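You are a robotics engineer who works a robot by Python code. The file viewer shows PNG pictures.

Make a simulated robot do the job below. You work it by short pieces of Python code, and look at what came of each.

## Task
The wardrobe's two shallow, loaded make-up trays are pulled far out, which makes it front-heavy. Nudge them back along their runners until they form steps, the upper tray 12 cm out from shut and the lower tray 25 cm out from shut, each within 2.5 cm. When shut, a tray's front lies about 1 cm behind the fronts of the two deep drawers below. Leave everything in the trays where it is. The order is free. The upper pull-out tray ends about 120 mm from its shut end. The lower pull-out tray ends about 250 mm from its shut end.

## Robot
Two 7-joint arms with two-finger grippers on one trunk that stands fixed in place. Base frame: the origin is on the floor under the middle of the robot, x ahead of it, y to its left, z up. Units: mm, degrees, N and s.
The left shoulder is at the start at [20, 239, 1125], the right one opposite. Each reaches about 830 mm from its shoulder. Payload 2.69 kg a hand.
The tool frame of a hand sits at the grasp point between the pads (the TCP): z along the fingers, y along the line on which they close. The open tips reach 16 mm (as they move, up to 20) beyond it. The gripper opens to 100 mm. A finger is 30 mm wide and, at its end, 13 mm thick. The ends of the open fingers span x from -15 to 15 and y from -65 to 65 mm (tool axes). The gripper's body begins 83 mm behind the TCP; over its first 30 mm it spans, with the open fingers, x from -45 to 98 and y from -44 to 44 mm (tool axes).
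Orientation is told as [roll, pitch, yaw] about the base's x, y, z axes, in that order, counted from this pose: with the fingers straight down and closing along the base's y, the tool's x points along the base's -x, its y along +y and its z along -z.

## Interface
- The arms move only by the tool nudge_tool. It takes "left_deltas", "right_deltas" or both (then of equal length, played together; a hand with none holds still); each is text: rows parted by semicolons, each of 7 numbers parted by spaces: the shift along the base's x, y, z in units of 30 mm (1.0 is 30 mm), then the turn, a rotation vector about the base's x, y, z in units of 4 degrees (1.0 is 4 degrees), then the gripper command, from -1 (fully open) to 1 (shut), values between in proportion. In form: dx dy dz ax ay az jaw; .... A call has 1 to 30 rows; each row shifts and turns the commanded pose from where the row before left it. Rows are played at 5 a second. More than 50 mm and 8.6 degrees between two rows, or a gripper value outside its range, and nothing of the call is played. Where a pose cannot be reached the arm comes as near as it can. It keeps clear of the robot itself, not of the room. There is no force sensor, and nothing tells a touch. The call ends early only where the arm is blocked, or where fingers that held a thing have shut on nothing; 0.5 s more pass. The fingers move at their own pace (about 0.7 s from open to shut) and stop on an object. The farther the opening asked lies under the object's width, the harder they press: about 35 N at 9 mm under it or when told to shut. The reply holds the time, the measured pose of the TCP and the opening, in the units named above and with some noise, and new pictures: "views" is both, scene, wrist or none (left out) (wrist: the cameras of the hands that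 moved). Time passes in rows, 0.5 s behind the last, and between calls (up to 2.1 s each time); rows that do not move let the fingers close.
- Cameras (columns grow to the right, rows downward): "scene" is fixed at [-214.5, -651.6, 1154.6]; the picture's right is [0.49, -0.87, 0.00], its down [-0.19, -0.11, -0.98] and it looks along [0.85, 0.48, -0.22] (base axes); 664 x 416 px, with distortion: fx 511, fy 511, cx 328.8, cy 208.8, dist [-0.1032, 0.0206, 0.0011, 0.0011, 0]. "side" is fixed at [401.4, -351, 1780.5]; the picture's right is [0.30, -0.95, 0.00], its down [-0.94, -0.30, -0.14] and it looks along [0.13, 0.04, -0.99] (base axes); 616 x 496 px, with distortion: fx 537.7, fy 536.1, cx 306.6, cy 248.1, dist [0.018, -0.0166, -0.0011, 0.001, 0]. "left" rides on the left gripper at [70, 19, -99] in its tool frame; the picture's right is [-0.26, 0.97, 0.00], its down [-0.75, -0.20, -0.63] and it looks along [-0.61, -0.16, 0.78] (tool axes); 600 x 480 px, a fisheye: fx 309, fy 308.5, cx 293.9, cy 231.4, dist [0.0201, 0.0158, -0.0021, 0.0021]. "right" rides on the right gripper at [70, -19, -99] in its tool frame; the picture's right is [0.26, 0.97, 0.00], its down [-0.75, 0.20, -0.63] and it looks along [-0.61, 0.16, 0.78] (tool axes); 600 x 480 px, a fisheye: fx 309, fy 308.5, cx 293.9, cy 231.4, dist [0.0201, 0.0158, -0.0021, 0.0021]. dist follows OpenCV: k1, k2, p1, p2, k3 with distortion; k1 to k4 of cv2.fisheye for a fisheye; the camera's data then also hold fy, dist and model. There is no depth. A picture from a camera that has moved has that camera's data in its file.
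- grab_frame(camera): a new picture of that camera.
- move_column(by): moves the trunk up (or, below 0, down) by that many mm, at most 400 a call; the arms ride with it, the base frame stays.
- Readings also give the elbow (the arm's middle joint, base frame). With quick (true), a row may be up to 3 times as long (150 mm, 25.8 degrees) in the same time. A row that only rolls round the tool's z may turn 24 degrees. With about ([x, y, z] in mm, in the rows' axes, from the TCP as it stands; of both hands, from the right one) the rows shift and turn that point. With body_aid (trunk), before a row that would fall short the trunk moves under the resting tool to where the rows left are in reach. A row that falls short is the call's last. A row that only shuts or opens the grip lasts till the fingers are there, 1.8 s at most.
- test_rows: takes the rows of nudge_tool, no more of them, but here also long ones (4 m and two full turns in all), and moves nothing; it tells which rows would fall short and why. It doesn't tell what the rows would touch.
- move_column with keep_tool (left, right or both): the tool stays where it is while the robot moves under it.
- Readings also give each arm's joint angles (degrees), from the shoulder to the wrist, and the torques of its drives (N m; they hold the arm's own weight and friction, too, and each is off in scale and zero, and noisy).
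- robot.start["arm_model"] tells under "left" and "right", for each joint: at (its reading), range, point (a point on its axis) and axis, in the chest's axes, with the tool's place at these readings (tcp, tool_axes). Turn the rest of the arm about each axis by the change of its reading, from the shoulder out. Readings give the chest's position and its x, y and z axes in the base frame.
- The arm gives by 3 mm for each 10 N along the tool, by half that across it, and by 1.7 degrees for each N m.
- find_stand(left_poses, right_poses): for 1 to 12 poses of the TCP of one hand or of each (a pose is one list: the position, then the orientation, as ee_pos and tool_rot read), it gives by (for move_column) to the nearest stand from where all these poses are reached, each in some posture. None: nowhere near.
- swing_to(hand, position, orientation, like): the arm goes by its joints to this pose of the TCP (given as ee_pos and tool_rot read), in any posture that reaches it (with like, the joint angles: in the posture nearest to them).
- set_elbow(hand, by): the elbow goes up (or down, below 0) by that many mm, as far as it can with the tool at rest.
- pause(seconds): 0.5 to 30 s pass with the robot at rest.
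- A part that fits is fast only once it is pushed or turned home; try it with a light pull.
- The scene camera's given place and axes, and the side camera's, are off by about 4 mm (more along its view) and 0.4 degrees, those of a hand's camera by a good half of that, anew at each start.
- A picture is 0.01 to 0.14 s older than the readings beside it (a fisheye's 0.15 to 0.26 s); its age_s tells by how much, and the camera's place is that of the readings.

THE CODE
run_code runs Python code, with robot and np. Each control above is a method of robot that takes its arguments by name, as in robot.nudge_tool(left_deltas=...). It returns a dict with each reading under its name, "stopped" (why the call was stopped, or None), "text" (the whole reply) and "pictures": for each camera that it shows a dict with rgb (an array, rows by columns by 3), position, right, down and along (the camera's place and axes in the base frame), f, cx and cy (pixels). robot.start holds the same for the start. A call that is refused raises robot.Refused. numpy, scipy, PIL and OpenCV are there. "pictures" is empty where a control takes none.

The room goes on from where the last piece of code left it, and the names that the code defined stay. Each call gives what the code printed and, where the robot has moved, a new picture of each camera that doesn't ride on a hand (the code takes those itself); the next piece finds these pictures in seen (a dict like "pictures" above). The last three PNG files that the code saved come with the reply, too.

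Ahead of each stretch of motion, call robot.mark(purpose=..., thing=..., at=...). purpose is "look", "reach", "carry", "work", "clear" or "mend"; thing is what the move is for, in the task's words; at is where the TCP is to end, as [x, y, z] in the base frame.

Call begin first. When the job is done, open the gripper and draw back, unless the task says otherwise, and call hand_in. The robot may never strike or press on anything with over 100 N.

Request:
begin()

```text
The code runs in /workdir/runs/start0.
t: 0.0
left_ee_pos: [431.5, -5.3, 1184.7]
left_tool_rot: [0.1, 0.0, 0.0]
left_grip_width: 99.8
left_joint angles: [157.0, -9.3, 35.3, 73.1, -6.8, -82.2, 36.7]
left_joint torques: [6.99, 4.11, 1.52, -5.79, -0.01, -0.15, 0.0]
left_elbow: [166.1, 168.4, 1403.8]
right_ee_pos: [351.7, -489.9, 1122.5]
right_tool_rot: [0.1, 1.3, 0.0]
right_grip_width: 99.8
right_joint angles: [171.9, 16.6, -31.2, 97.8, -10.7, -67.2, -29.5]
right_joint torques: [23.3, -9.3, 2.89, -7.17, -0.02, -0.12, 0.36]
right_elbow: [88.5, -347.4, 1422.3]
trunk travel left (down, up): [-351.0, 339.0]
chest position: [19.1, -0.0, 1124.2]
chest axes: [[0.9999, -0.0002, -0.0172], [0.0002, 1.0, 0.0001], [0.0172, -0.0001, 0.9999]]
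at 0 s; pictures: scene, side
```

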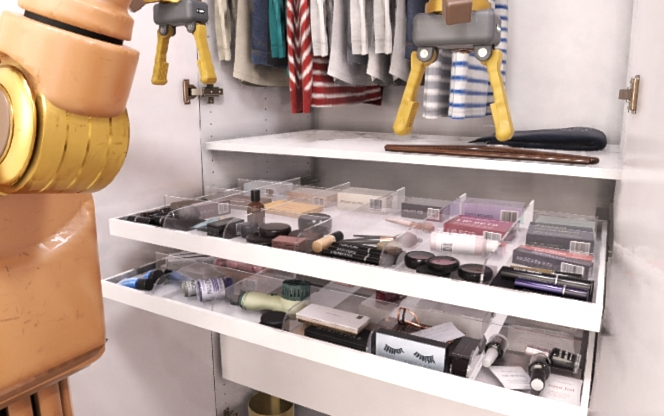

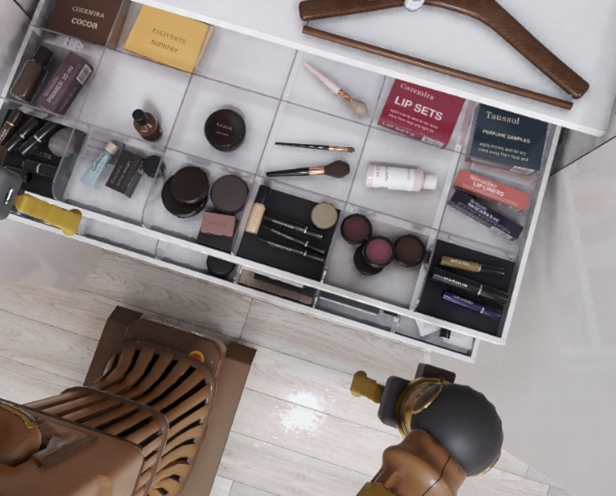

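```python
import cv2, json
from PIL import Image
print(robot.start.keys())
P=robot.start['pictures']
for k,v in P.items():
    print(k,{a:(b if a!='rgb' else b.shape) for a,b in v.items()})
print(robot.start['arm_model'])
def sv(rgb,name,s=2,box=None):
    im=Image.fromarray(rgb)
    if box: im=im.crop(box)
    im.resize((int(im.width*s),int(im.height*s)),Image.BICUBIC).save(name)
L0=robot.grab_frame(camera='left'); R0=robot.grab_frame(camera='right')
print(L0['text'])
sv(P['scene']['rgb'],'scene.png',2.5)
sv(L0['pictures']['left']['rgb'],'l.png');sv(R0['pictures']['right']['rgb'],'r.png')
```

```text
dict_keys(['stopped', 'text', 't', 'left_ee_pos', 'left_tool_rot', 'left_grip_width', 'left_joint angles', 'left_joint torques', 'left_elbow', 'right_ee_pos', 'right_tool_rot', 'right_grip_width', 'right_joint angles', 'right_joint torques', 'right_elbow', 'trunk travel left (down, up)', 'chest position', 'chest axes', 'pictures', 'arm_model'])
scene {'position': array([-214.5, -651.6, 1154.6]), 'right': array([ 0.4901, -0.8717,  0.    ]), 'down': array([-0.1893, -0.1064, -0.9761]), 'along': array([ 0.8509,  0.4784, -0.2172]), 'f': 511.0, 'cx': 328.8, 'cy': 208.8, 'fy': 511.0, 'dist': array([-0.1032,  0.0206,  0.0011,  0.0011,  0.    ]), 'model': 'radial', 'age_s': 0.106, 'rgb': (416, 664, 3)}
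right {'position': array([ 283. , -509.4, 1221. ]), 'right': array([-0.2566,  0.9665,  0.0079]), 'down': array([0.7655, 0.1981, 0.6122]), 'along': array([ 0.5902,  0.1631, -0.7906]), 'f': 309.0, 'cx': 293.9, 'cy': 231.4, 'fy': 308.5, 'dist': array([ 0.0201,  0.0158, -0.0021,  0.0021]), 'model': 'fisheye', 'age_s': 0.169, 'rgb': (480, 600, 3)}
left {'position': array([ 361. ,   13.2, 1284.9]), 'right': array([0.2593, 0.9658, 0.0022]), 'down': array([ 0.7512, -0.2031,  0.6281]), 'along': array([ 0.6071, -0.1612, -0.7781]), 'f': 309.0, 'cx': 293.9, 'cy': 231.4, 'fy': 308.5, 'dist': array([ 0.0201,  0.0158, -0.0021,  0.0021]), 'model': 'fisheye', 'age_s': 0.187, 'rgb': (480, 600, 3)}
side {'position': array([ 401.4, -351. , 1780.5]), 'right': array([ 0.3016, -0.9534,  0.    ]), 'down': array([-0.944 , -0.2987, -0.1402]), 'along': array([ 0.1337,  0.0423, -0.9901]), 'f': 537.7, 'cx': 306.6, 'cy': 248.1, 'fy': 536.1, 'dist': array([ 0.018 , -0.0166, -0.0011,  0.001 ,  0.    ]), 'model': 'radial', 'age_s': 0.088, 'rgb': (496, 616, 3)}
{'left': {'at': [156.96, -9.26, 35.29, 73.08, -6.76, -82.23, 36.73], 'range': [[-66.0, 170.0], [-23.0, 147.0], [-147.0, 147.0], [2.0, 144.0], [-164.0, 164.0], [-115.0, 115.0], [-172.0, 172.0]], 'point': [[0.6, 169.9, 0.4], [0.6, 238.9, 0.4], [36.5, 223.3, 88.9], [141.5, 170.1, 283.7], [221.7, 114.1, 302.6], [383.3, -5.8, 280.4], [385.1, -5.7, 225.5]], 'axis': [[0.0, -1.0, 0.0001], [-0.9268, 0.0, 0.3754], [-0.3706, 0.1609, -0.9148], [0.5848, 0.8056, -0.0952], [-0.7982, 0.5924, 0.1094], [-0.5978, -0.8014, -0.022], [-0.034, -0.0021, 0.9994]], 'slides': [False, False, False, False, False, False, False], 'tcp': [390.2, -5.4, 75.6], 'tool_axes': [[-0.9994, 0.0001, -0.034], [0.0001, 1.0, 0.0021], [0.034, 0.0021, -0.9994]]}, 'right': {'at': [171.93, 16.61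, -31.19, 97.78, -10.65, -67.24, -29.46], 'range': [[-66.0, 170.0], [-23.0, 147.0], [-147.0, 147.0], [2.0, 144.0], [-164.0, 164.0], [-115.0, 115.0], [-172.0, 172.0]], 'point': [[0.6, -169.7, 0.5], [0.6, -238.7, 0.5], [12.1, -266.4, 92.4], [63.3, -345.5, 299.6], [147.0, -399.0, 290.4], [310.3, -490.7, 213.7], [310.9, -490.6, 158.7]], 'axis': [[0.0, -1.0, 0.0001], [0.9924, 0.0, -0.1234], [0.1183, -0.2857, 0.951], [0.544, 0.8198, 0.1787], [0.807, -0.453, -0.3788], [-0.4922, -0.8704, -0.0077], [0.0114, 0.0024, -0.9999]], 'slides': [False, False, False, False, False, False, False], 'tcp': [312.6, -490.2, 8.7], 'tool_axes': [[-0.9999, 0.0005, -0.0114], [0.0004, 1.0, 0.0025], [0.0114, 0.0024, -0.9999]]}}
taken
at 0 s; pictures: scene.png, l.png, r.png
```

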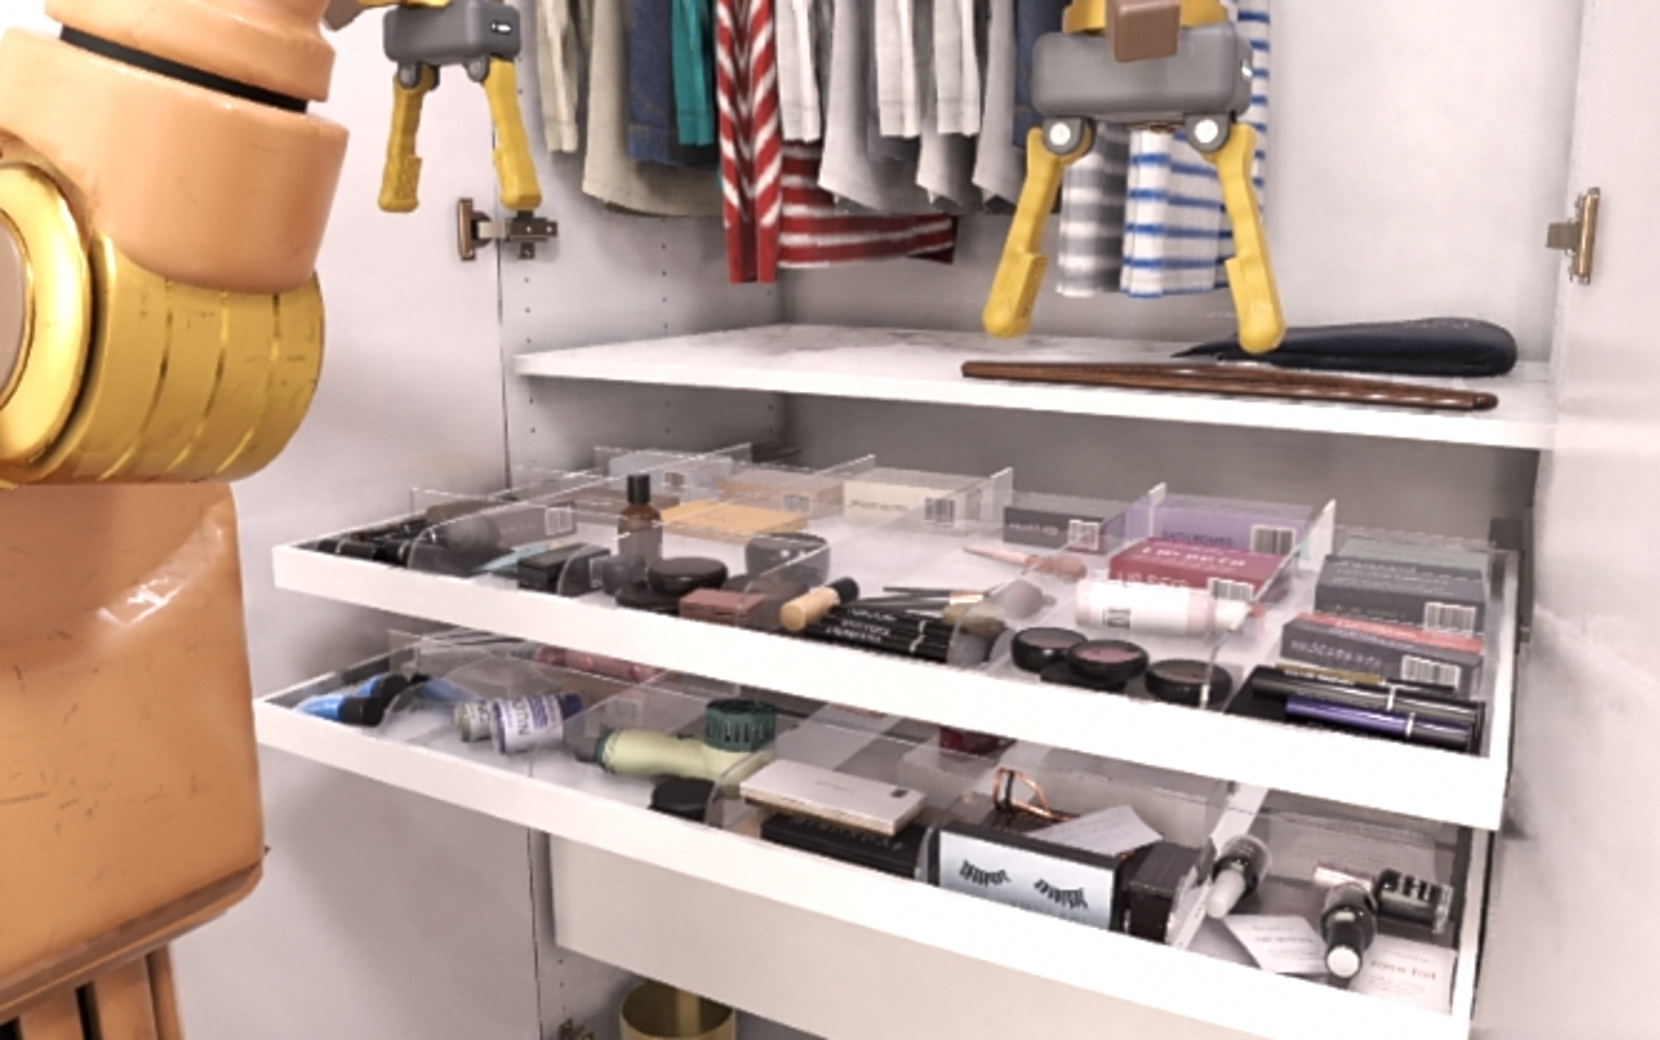

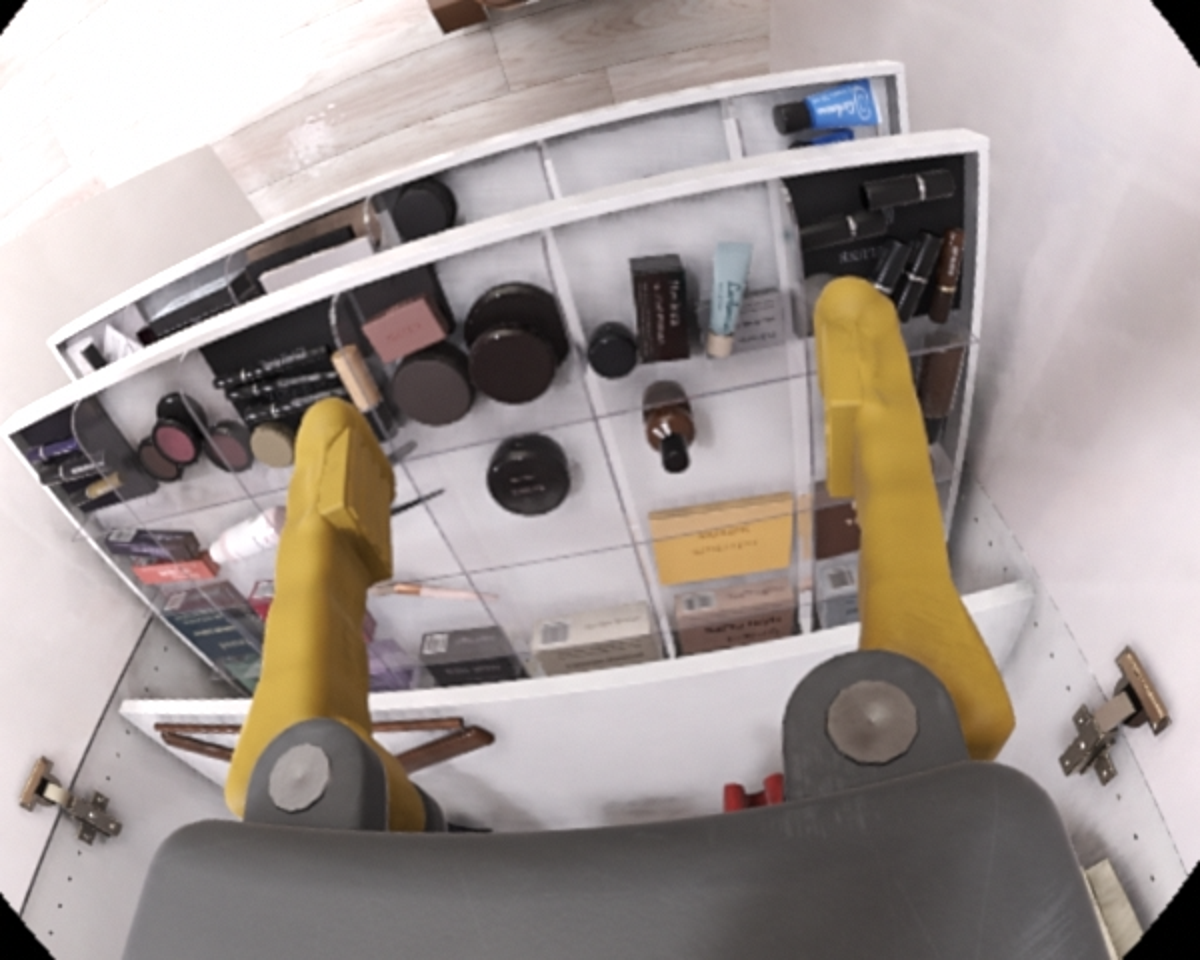

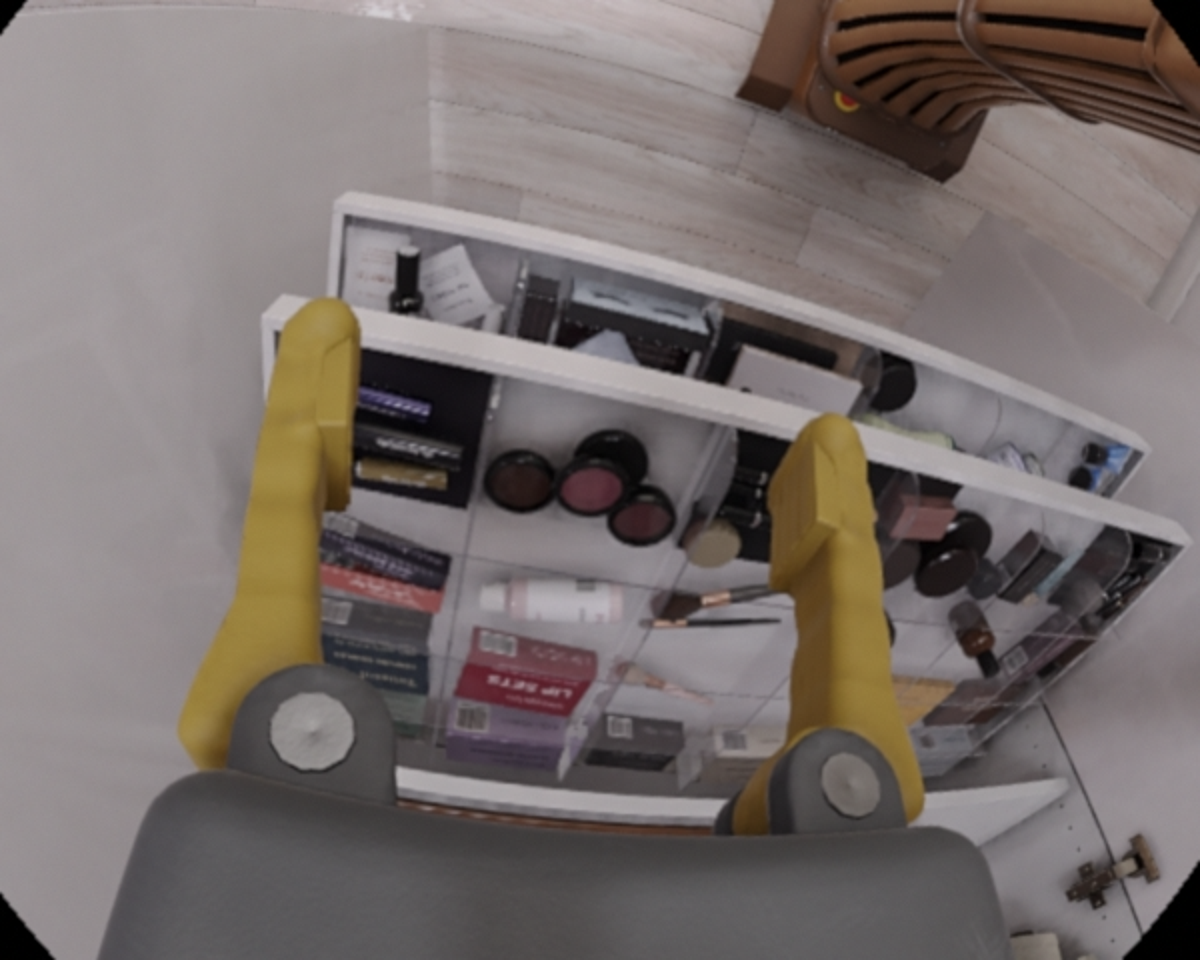

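```python
def proj(c,X):
    X=np.atleast_2d(np.array(X,float))
    R=np.array([c['right'],c['down'],c['along']])
    Xc=(X-c['position'])@R.T
    K=np.array([[c['f'],0,c['cx']],[0,c['fy'],c['cy']],[0,0,1]])
    if c['model']=='fisheye':
        r=np.hypot(Xc[:,0],Xc[:,1]); th=np.arctan2(r,Xc[:,2]); k=c['dist']
        td=th*(1+k[0]*th**2+k[1]*th**4+k[2]*th**6+k[3]*th**8)
        return np.c_[c['cx']+c['f']*td*Xc[:,0]/r,c['cy']+c['fy']*td*Xc[:,1]/r]
    return cv2.projectPoints(Xc.reshape(-1,1,3),np.zeros(3),np.zeros(3),K,np.array(c['dist'],float))[0].reshape(-1,2)
def ray(c,u,v):
    K=np.array([[c['f'],0,c['cx']],[0,c['fy'],c['cy']],[0,0,1]])
    R=np.array([c['right'],c['down'],c['along']])
    if c['model']=='fisheye':
        x=(u-c['cx'])/c['f'];y=(v-c['cy'])/c['fy'];td=np.hypot(x,y);th=td;k=c['dist']
        for i in range(30): th=td/(1+k[0]*th**2+k[1]*th**4+k[2]*th**6+k[3]*th**8)
        d=np.array([np.sin(th)*x/td,np.sin(th)*y/td,np.cos(th)])
    else:
        p=cv2.undistortPointsIter(np.array([[[u,v]]],float),K,np.array(c['dist'],float),None,None,(3,100,1e-9)).ravel()
        d=np.array([p[0],p[1],1])
    d=R.T@d
    return d/np.linalg.norm(d)
def tri(obs):
    A=np.zeros((3,3));b=np.zeros(3)
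    for c,u,v in obs:
        d=ray(c,u,v);M=np.eye(3)-np.outer(d,d);A+=M;b+=M@c['position']
    X=np.linalg.solve(A,b)
    return X.round(1),[ (proj(c,X)[0]-[u,v]).round(1).tolist() for c,u,v in obs]
def onplane(c,u,v,n,d0):
    d=ray(c,u,v);n=np.array(n,float);t=(d0-n@c['position'])/(n@d);return c['position']+t*d
from PIL import ImageDraw
def tiles(items,name,half=24,s=8,cols=3,norm=True):
    W=2*half*s
    out=Image.new('RGB',(cols*W,((len(items)+cols-1)//cols)*W))
    for i,(c,u,v) in enumerate(items):
        u0=int(round(u))-half;v0=int(round(v))-half
        im=Image.fromarray(c['rgb']).crop((u0,v0,u0+2*half,v0+2*half)).resize((W,W),Image.BICUBIC)
        d=ImageDraw.Draw(im)
        for x in range(u0,u0+2*half):
            if x%10==0: d.line([((x-u0+.5)*s,0),((x-u0+.5)*s,10)],fill='red');d.text(((x-u0+.5)*s+2,8),str(x),fill='red')
            for y in range(v0,v0+2*half):
                if x%10==0 and y%10==0: d.ellipse([(x-u0+.5)*s-1,(y-v0+.5)*s-1,(x-u0+.5)*s+1,(y-v0+.5)*s+1],fill='red')
        for y in range(v0,v0+2*half):
            if y%10==0: d.line([(0,(y-v0+.5)*s),(10,(y-v0+.5)*s)],fill='red');d.text((12,(y-v0+.5)*s-5),str(y),fill='red')
        d.rectangle([0,0,W-1,W-1],outline='blue')
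        out.paste(im,((i%cols)*W,(i//cols)*W))
    out.save(name)
S0=P['scene'];D0=P['side'];Lc=L0['pictures']['left'];Rc=R0['pictures']['right']
tiles([(S0,110,222),(S0,600,315),(S0,104,285),(D0,500,340),(D0,475,355),(Lc,490,70),(Lc,20,210),(Lc,448,35),(Lc,30,172),(Rc,138,155),(Rc,585,265),(Rc,172,102),(Rc,570,222),(S0,222,375),(S0,215,335),(S0,208,146)],'a.png',cols=4)
sv(D0['rgb'],'side.png',2.5)
```

```text
at 0 s; pictures: a.png, side.png
```

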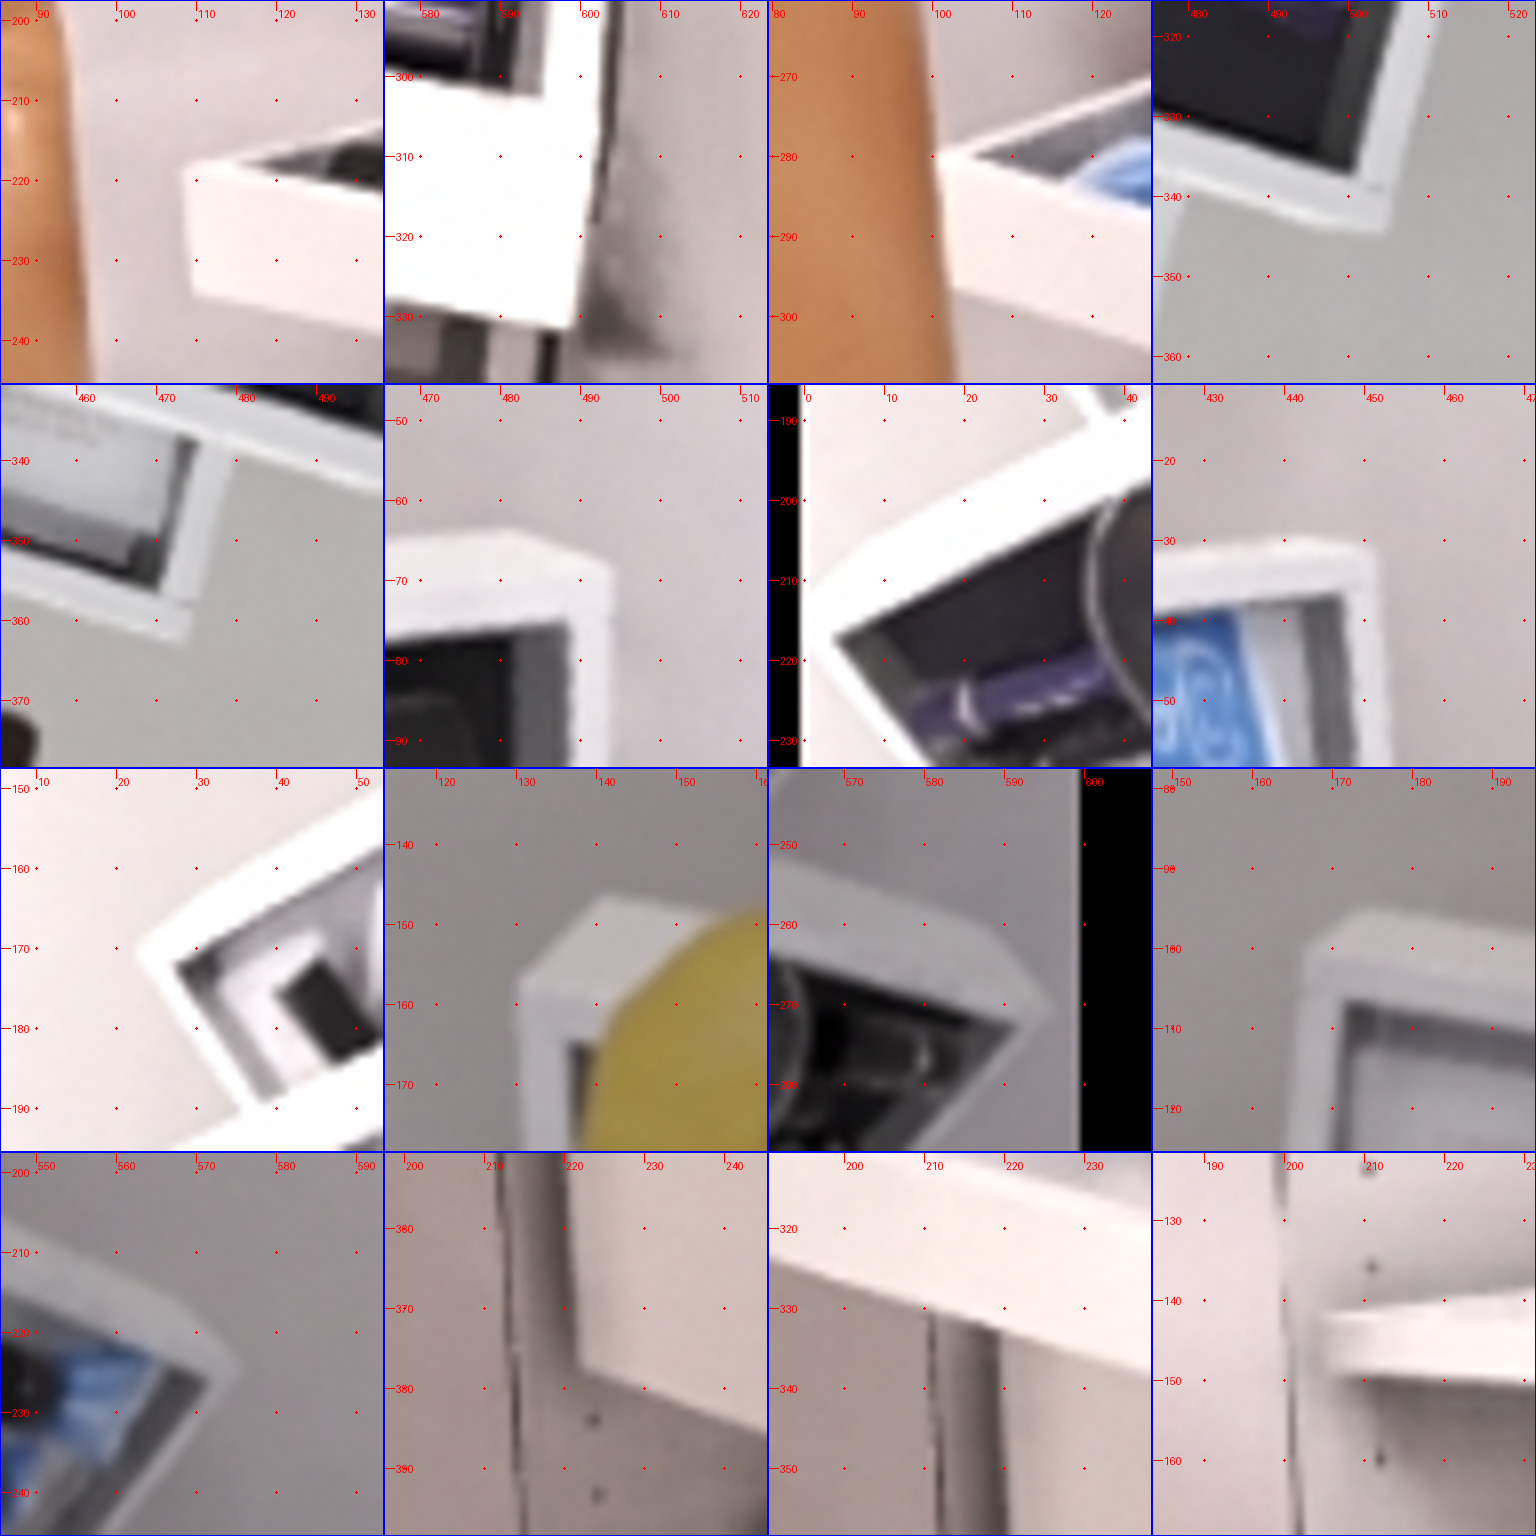

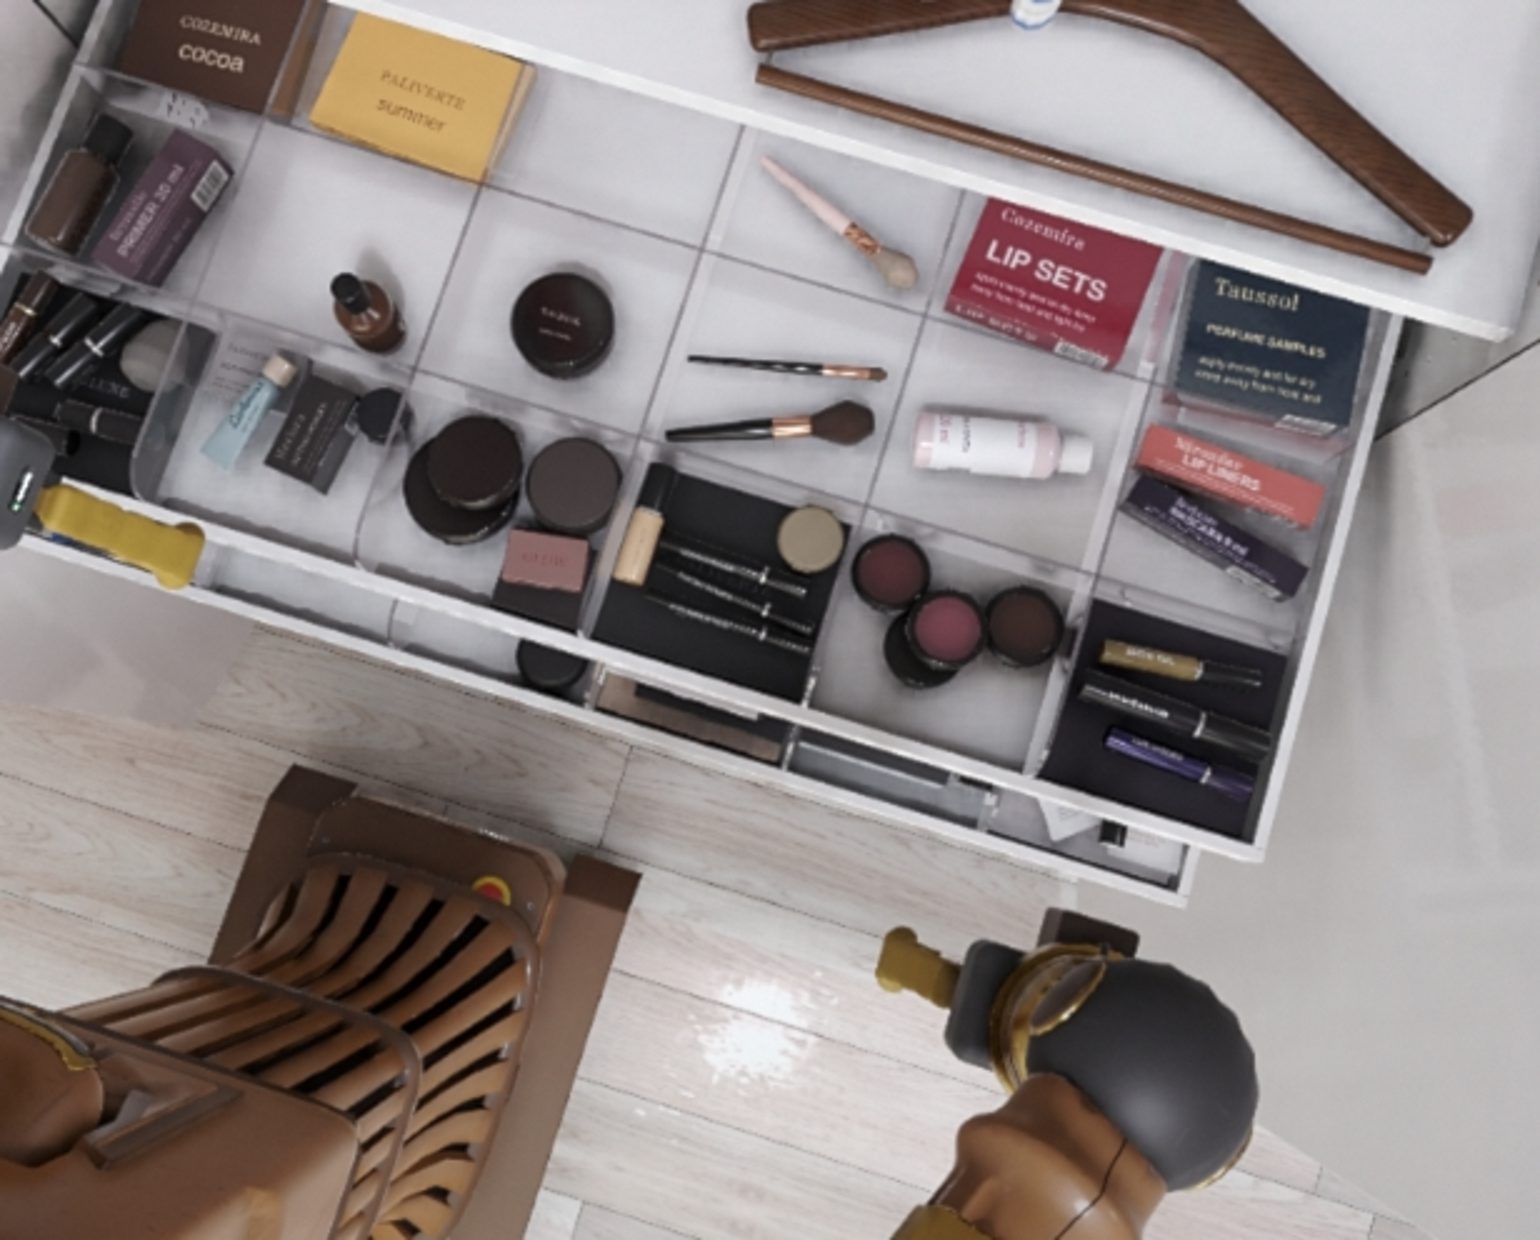

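```python
pts={
'U_top_L':[(S0,108.3,218.7),(Lc,494.3,68.8),(Rc,595.8,270.5)],
'U_bot_L':[(S0,109.5,234.2),(Lc,482,63.5),(Rc,588,260.5)],
'U_in_L':[(S0,115,218),(Lc,488.5,75.2),(Rc,591.5,272.5)],
'U_in_R':[(S0,595.3,302.7),(D0,500.8,337.3),(Lc,3.5,217),(Rc,136.3,164.5)],
'U_top_R':[(D0,504.8,344.5),(Rc,130.2,157)],
'U_bot_R':[(S0,598.8,331.6),(Rc,140.8,146.3)],
'L_top_L':[(S0,100.3,279.7),(Lc,451.3,31.3),(Rc,575.5,224)],
'L_in_L':[(S0,105,280),(Lc,447.3,36.5),(Rc,571.5,226.2)],
'L_in_R':[(D0,470.3,356.6),(Lc,27,171.8),(Rc,171.5,106.3)],
'L_top_R':[(D0,473.5,363),(Lc,22.5,170.3),(Rc,166.6,100.5)],
'shelf_L':[(S0,205,141.8),(Lc,516,296),(Rc,534,394)],
}
for k,o in pts.items(): print(k,*tri(o))
tiles([(Lc,512,296),(Rc,530,394),(Lc,62,354),(D0,598,132),(S0,615,172),(Lc,488,242),(Rc,522,352),(Lc,77,310),(D0,552,175),(S0,210,93),(Lc,545,368),(Rc,548,440),(D0,24,14),(S0,620,100),(Lc,38,405),(S0,230,400)],'a.png',cols=4)
```

```text
U_top_L [463.9 266.1 895.2] [[2.3, 2.9], [0.3, 0.2], [2.8, 1.1]]
U_bot_L [463.  266.3 861.4] [[2.2, 2.7], [0.2, 0.3], [2.7, 1.0]]
U_in_L [472.4 255.4 895.7] [[2.1, 3.1], [-0.1, 0.6], [3.1, 1.4]]
U_in_R [ 472.1 -657.   896.2] [[-1.0, 1.8], [-0.5, 2.3], [0.4, 2.9], [0.4, -0.6]]
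U_top_R [ 467.1 -668.2  891. ] [[0.2, 0.1], [0.3, 0.1]]
U_bot_R [ 463.8 -666.3  863.6] [[-0.3, 0.1], [-0.3, 0.1]]
L_top_L [423.7 262.7 770.7] [[1.4, 2.7], [-0.6, 0.5], [2.6, 1.4]]
L_in_L [432.5 256.2 768.5] [[2.2, 2.7], [-0.1, 0.7], [2.9, 0.8]]
L_in_R [ 432.3 -657.9  765.9] [[-0.2, 1.9], [1.0, 2.3], [0.9, -1.7]]
L_top_R [ 423.  -665.5  769.3] [[-0.2, 1.8], [1.0, 2.3], [1.0, -1.8]]
shelf_L [ 784.7  273.6 1031.5] [[2.2, 2.7], [0.5, 0.8], [2.6, 1.1]]
at 0 s; pictures: a.png
```

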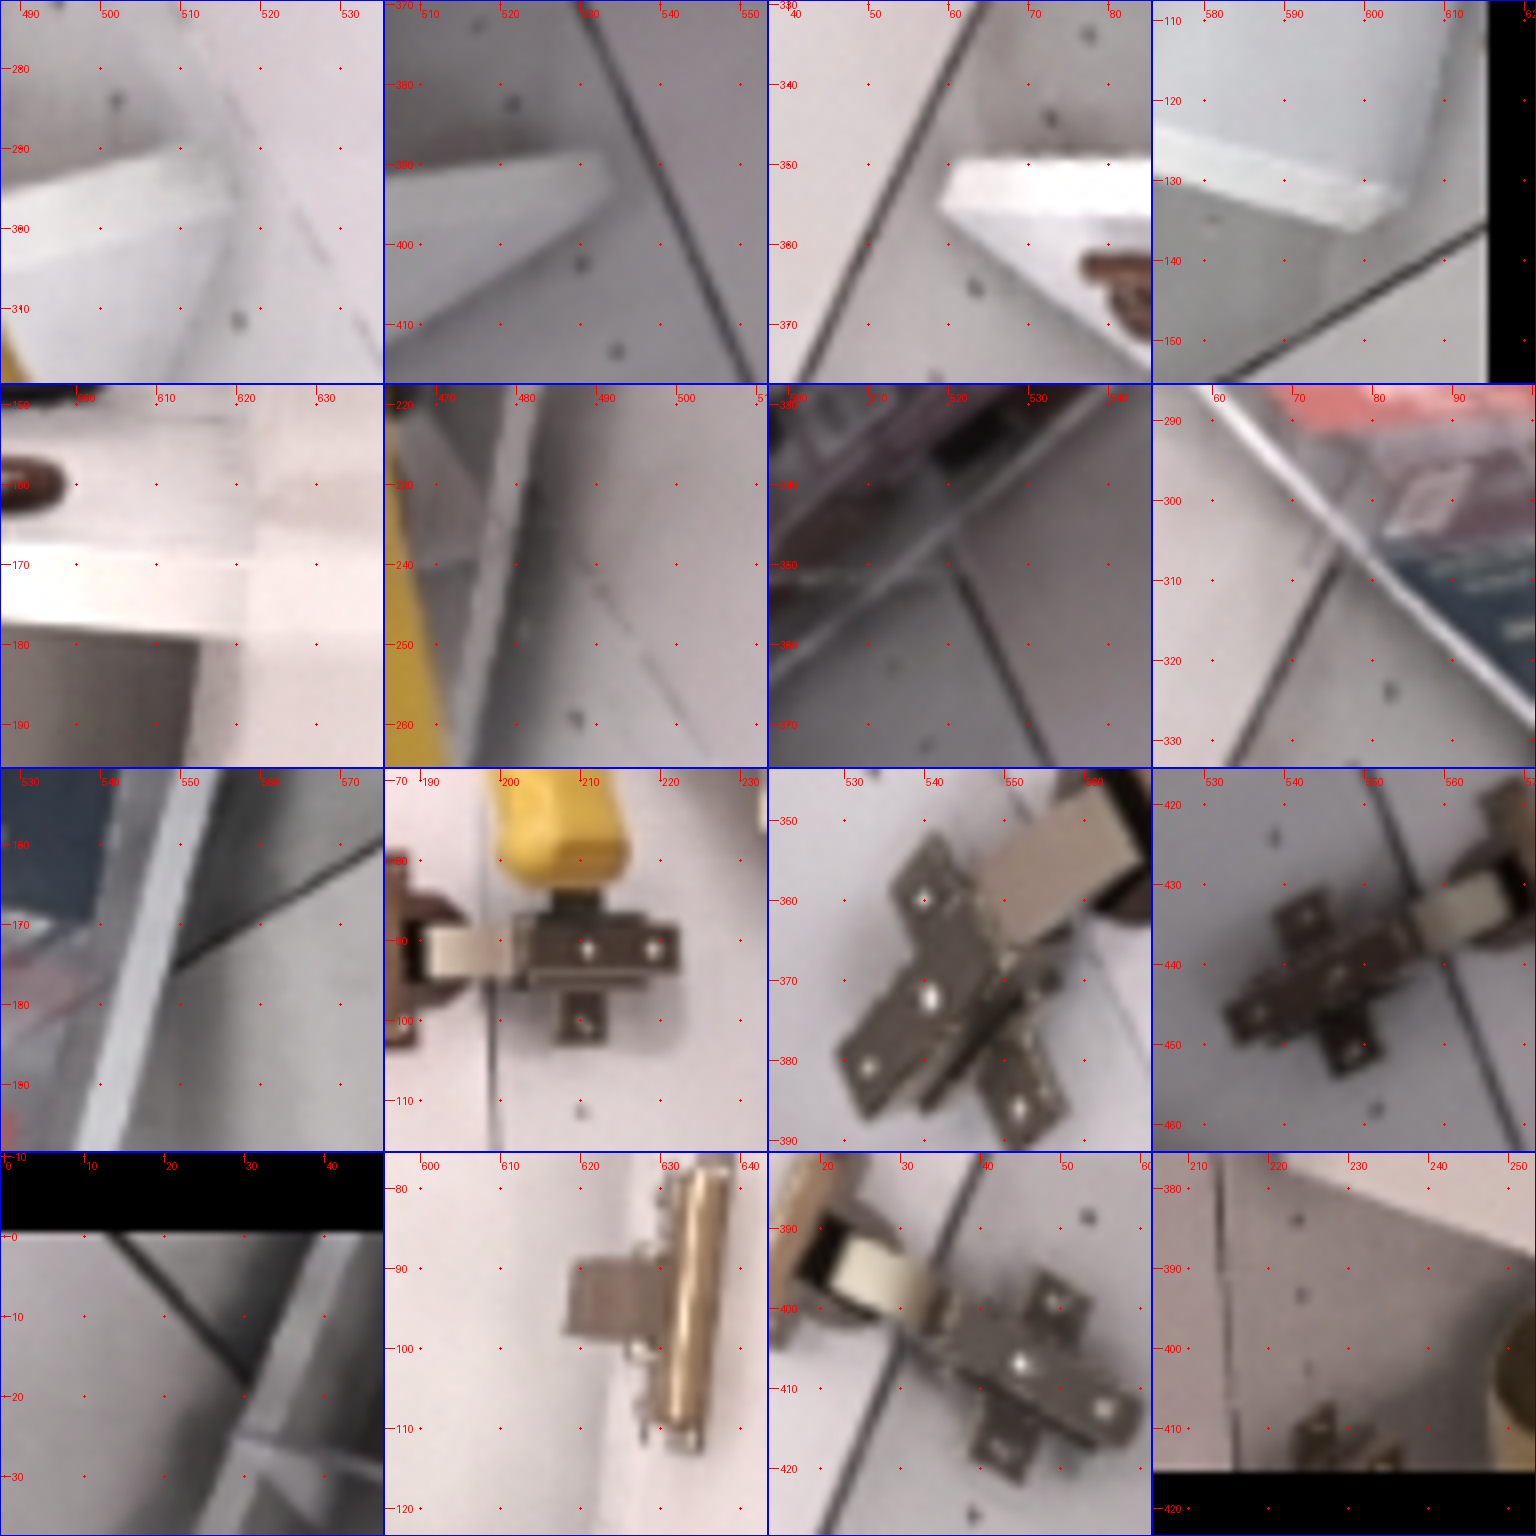

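```python
from scipy.optimize import least_squares
from scipy.spatial.transform import Rotation as Ro
pts.pop('U_top_R',None)
pts['shelf_L']=[(S0,204.5,141.8),(Lc,517.3,297),(Rc,534.5,393.5)]
pts['shelf_R']=[(Lc,58.7,355.3),(D0,605.3,132.5)]
pts['shelf_Rb']=[(Lc,61.3,349.2),(D0,599,136.8),(S0,620.7,179.7)]
pts['h1']=[(S0,211,135.8),(Lc,517.3,311.5),(Rc,530.2,402.4)]
pts['h2']=[(S0,212,159.8),(Lc,502,284),(Rc,521.7,382.4)]
pts['s1']=[(S0,211,91),(Lc,540.8,372.2),(Rc,546.7,441)]
pts['s2']=[(S0,219.2,91.1),(Lc,533,380.9),(Rc,536.7,446)]
pts['s3']=[(S0,210.7,100.7),(Lc,540,359.8),(Rc,543,434)]
cams=[S0,D0,Lc,Rc]
def adj(c,p):
    c=dict(c);R=Ro.from_rotvec(np.radians(p[3:])).as_matrix()
    c['position']=c['position']+p[:3]
    for k in('right','down','along'):c[k]=R@c[k]
    return c
names=list(pts)
X0=np.array([tri(pts[k])[0] for k in names])
sig=np.array([[4,4,4,.3,.3,.3]]*2+[[2.2,2.2,2.2,.25,.25,.25]]*2)
def res(x):
    cp=x[:24].reshape(4,6);X=x[24:].reshape(-1,3)
    cs={id(c):adj(c,p) for c,p in zip(cams,cp)}
    r=[(cp/sig).ravel()]
    for k,Xi in zip(names,X):
        for c,u,v in pts[k]: r.append((proj(cs[id(c)],Xi)[0]-[u,v])/0.5)
    return np.concatenate(r)
s=least_squares(res,np.r_[np.zeros(24),X0.ravel()],loss='soft_l1',diff_step=None,x_scale='jac')
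cp=s.x[:24].reshape(4,6);print(cp.round(2))
cs={id(c):adj(c,p) for c,p in zip(cams,cp)}
for k in names: print(k,*tri([(cs[id(c)],u,v) for c,u,v in pts[k]]))
Sa,Da,La,Ra=[cs[id(c)] for c in cams]
for y in (260,265,270,275,280): print(y,onplane(Sa,222,377.3,[0,1,0],y).round(1),onplane(Sa,219,335,[0,1,0],y).round(1),onplane(Sa,213.4,377.3,[0,1,0],y).round(1),onplane(Sa,223.7,384,[0,1,0],y).round(1))
im=S0['rgb'][310:416,190:450].astype(float)
im=np.clip((im-110)*2.2,0,255).astype(np.uint8)
sv(im,'b.png',6)
```

```text
[[-1.08  1.95 -5.18 -0.22 -0.02 -0.2 ]
 [-0.33 -1.23 -3.22 -0.04  0.07  0.08]
 [ 2.31  0.4  -0.01 -0.08 -0.03  0.47]
 [-1.4  -0.59  2.79  0.25  0.06  0.11]]
U_top_L [464.2 268.1 893. ] [[0.3, -0.0], [0.3, -0.2], [0.0, -0.1]]
U_bot_L [463.3 268.3 859.1] [[0.2, -0.1], [0.2, -0.2], [-0.1, -0.2]]
U_in_L [472.8 257.6 893.4] [[0.1, 0.3], [-0.1, 0.1], [0.3, 0.1]]
U_in_R [ 475.2 -659.1  892.1] [[-0.2, 0.2], [0.2, -0.1], [-0.1, 0.0], [0.0, 0.1]]
U_bot_R [ 466.3 -668.2  857.4] [[-0.1, 0.0], [-0.1, 0.1]]
L_top_L [423.7 264.2 768.3] [[-0.7, 0.0], [-0.5, 0.1], [-0.2, 0.4]]
L_in_L [432.6 257.9 766. ] [[0.1, 0.0], [0.0, 0.2], [0.1, -0.1]]
L_in_R [ 434.5 -658.4  765.1] [[-0.0, -0.0], [-0.0, 0.0], [-0.1, -0.0]]
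L_top_R [ 425.2 -666.1  768.5] [[0.0, -0.1], [-0.0, 0.0], [0.1, -0.1]]
shelf_L [ 789.9  282.  1028.9] [[0.4, 0.2], [0.2, -0.2], [0.2, 0.1]]
shelf_R [ 791.6 -679.3 1029.2] [[0.0, 0.0], [-0.0, 0.1]]
shelf_Rb [ 791.6 -679.9 1011. ] [[0.2, -0.1], [-0.1, 0.2], [0.2, -0.3]]
h1 [ 813.9  281.8 1043. ] [[-0.0, 0.2], [-0.1, 0.3], [0.1, -0.0]]
h2 [814.3 282.  979.4] [[-0.0, -0.0], [0.0, 0.2], [-0.0, -0.1]]
s1 [ 798.6  262.9 1159.9] [[-0.2, 0.1], [-0.2, -0.1], [-0.1, 0.2]]
s2 [ 832.3  263.6 1159.7] [[0.1, 0.1], [0.1, -0.0], [0.0, -0.0]]
s3 [ 813.   278.9 1136.4] [[-0.4, -0.4], [-0.3, -0.2], [-0.5, -0.1]]
260 [784.8 260.  352.6] [783.  260.  488.3] [749.1 260.  371. ] [790.2 260.  327.7]
265 [790.3 265.  348.2] [788.5 265.  484.6] [754.4 265.  366.7] [795.8 265.  323.1]
270 [795.8 270.  343.8] [794. 270. 481.] [759.7 270.  362.4] [801.3 270.  318.6]
275 [801.3 275.  339.5] [799.4 275.  477.3] [765.  275.  358.1] [806.8 275.  314.1]
280 [806.8 280.  335.1] [804.9 280.  473.7] [770.3 280.  353.8] [812.4 280.  309.6]
at 0 s; pictures: b.png
```

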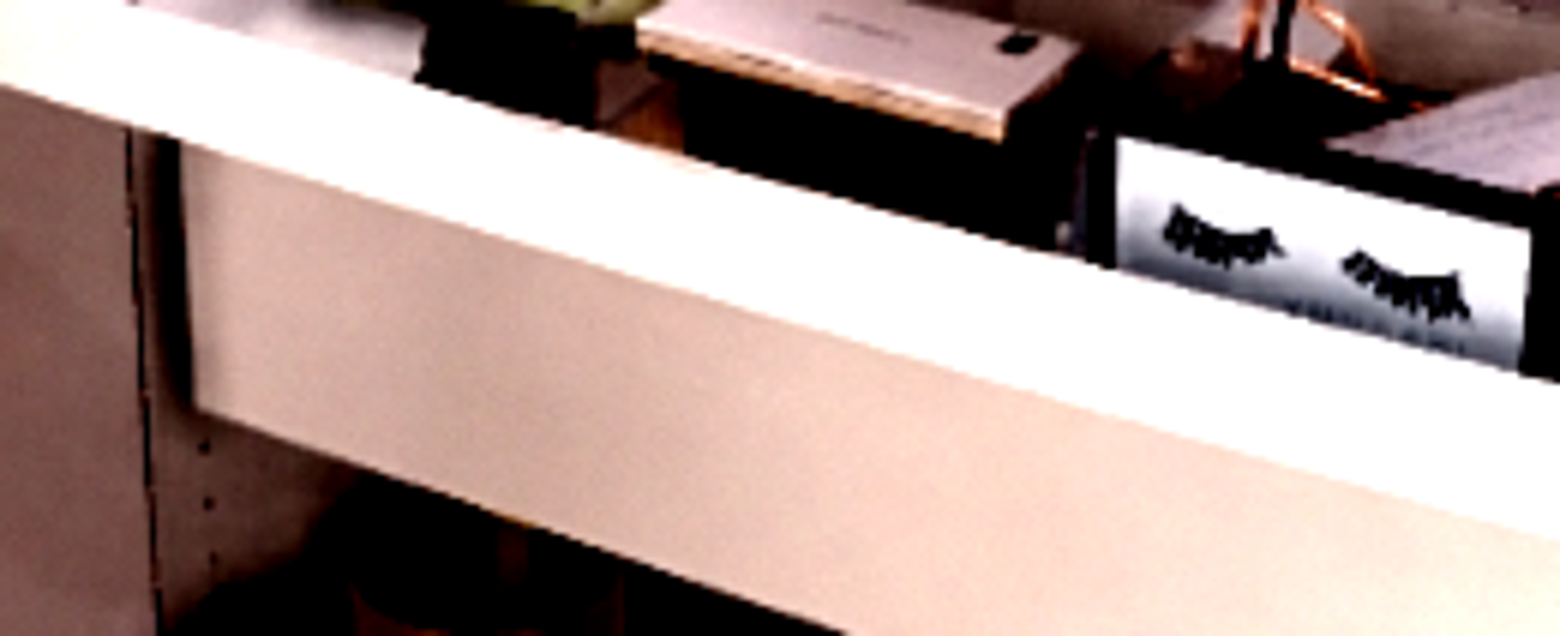

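```python
def rows(D,jaw=1):
    return '; '.join(' '.join('%.4f'%v for v in list(np.array(d[:3])/30)+list(np.array(d[3:6])/4)+[jaw if len(d)<7 else d[6]]) for d in D)
p0=np.array(robot.start['right_ee_pos'])
pre=np.array([425,-200,880.])
D=[list(pre-p0)+[0,-41.3,0],[240,0,0,0,0,0],[-275,0,0,0,0,0],[0,0,-125,0,0,0],[145,0,0,0,0,0],[-130,-60,150,0,0,0]]
print(robot.test_rows(right_deltas=rows(D))['text'])
print(robot.find_stand(right_poses=[[425,-200,880,0,-40,0],[665,-200,880,0,-40,0],[385,-200,755,0,-40,0],[535,-200,755,0,-40,0]])['text'])
```

```text
every row is in reach
by: 0.0
at 0 s; pictures: scene, side
```

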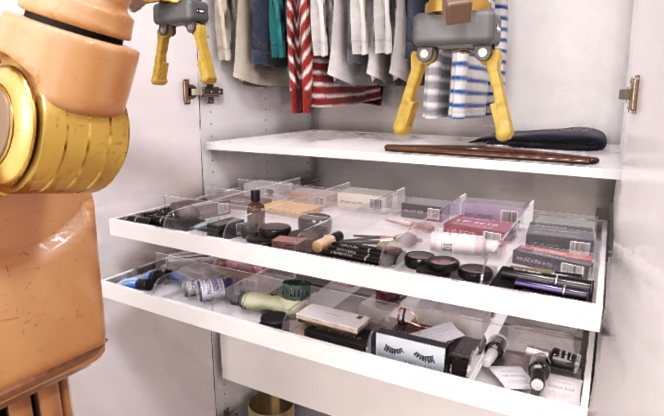

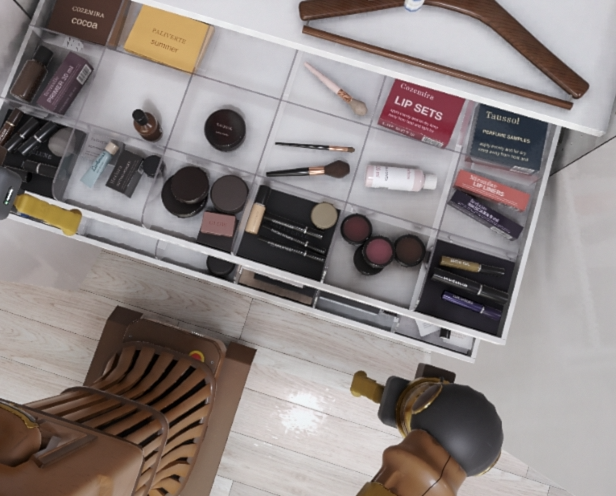

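```python
def ease(n): return np.diff((1-np.cos(np.linspace(0,np.pi,n+1)))/2)
n=15
tot=np.r_[pre-p0,0,-41.3,0]
D=[list(tot*w)+[1] for w in ease(n)]
robot.mark(purpose='reach',thing='upper tray',at=pre.tolist())
r=robot.nudge_tool(right_deltas=rows(D),views='both')
print(r['text'])
r1=r
sv(r['pictures']['right']['rgb'],'r.png');sv(r['pictures']['scene']['rgb'],'scene.png',2.5)
```

```text
t: 4.2
left_ee_pos: [430.6, -5.3, 1185.9]
left_tool_rot: [0.2, 0.1, 0.0]
left_grip_width: 99.8
left_joint angles: [157.0, -9.3, 35.3, 73.4, -6.7, -82.1, 36.7]
left_joint torques: [7.15, 4.3, 1.62, -5.81, 0.01, -0.14, 0.02]
left_elbow: [164.4, 169.6, 1405.3]
right_ee_pos: [423.5, -200.3, 879.5]
right_tool_rot: [0.2, -39.7, -0.2]
right_grip_width: 0.0
right_joint angles: [135.8, 4.3, 11.3, 139.8, 16.2, 45.8, -14.5]
right_joint torques: [13.28, -0.85, 2.8, -1.42, -0.22, 0.49, 0.36]
right_elbow: [266.2, -255.9, 1336.9]
right joints allow a turn about the tool's z of: [300.0, -60.0]
trunk travel left (down, up): [-351.0, 339.0]
chest position: [19.2, -0.0, 1124.6]
chest axes: [[0.9999, -0.0001, -0.0172], [0.0001, 1.0, 0.0001], [0.0172, -0.0001, 0.9999]]
at 4 s; pictures: scene, side, r.png, scene.png
```

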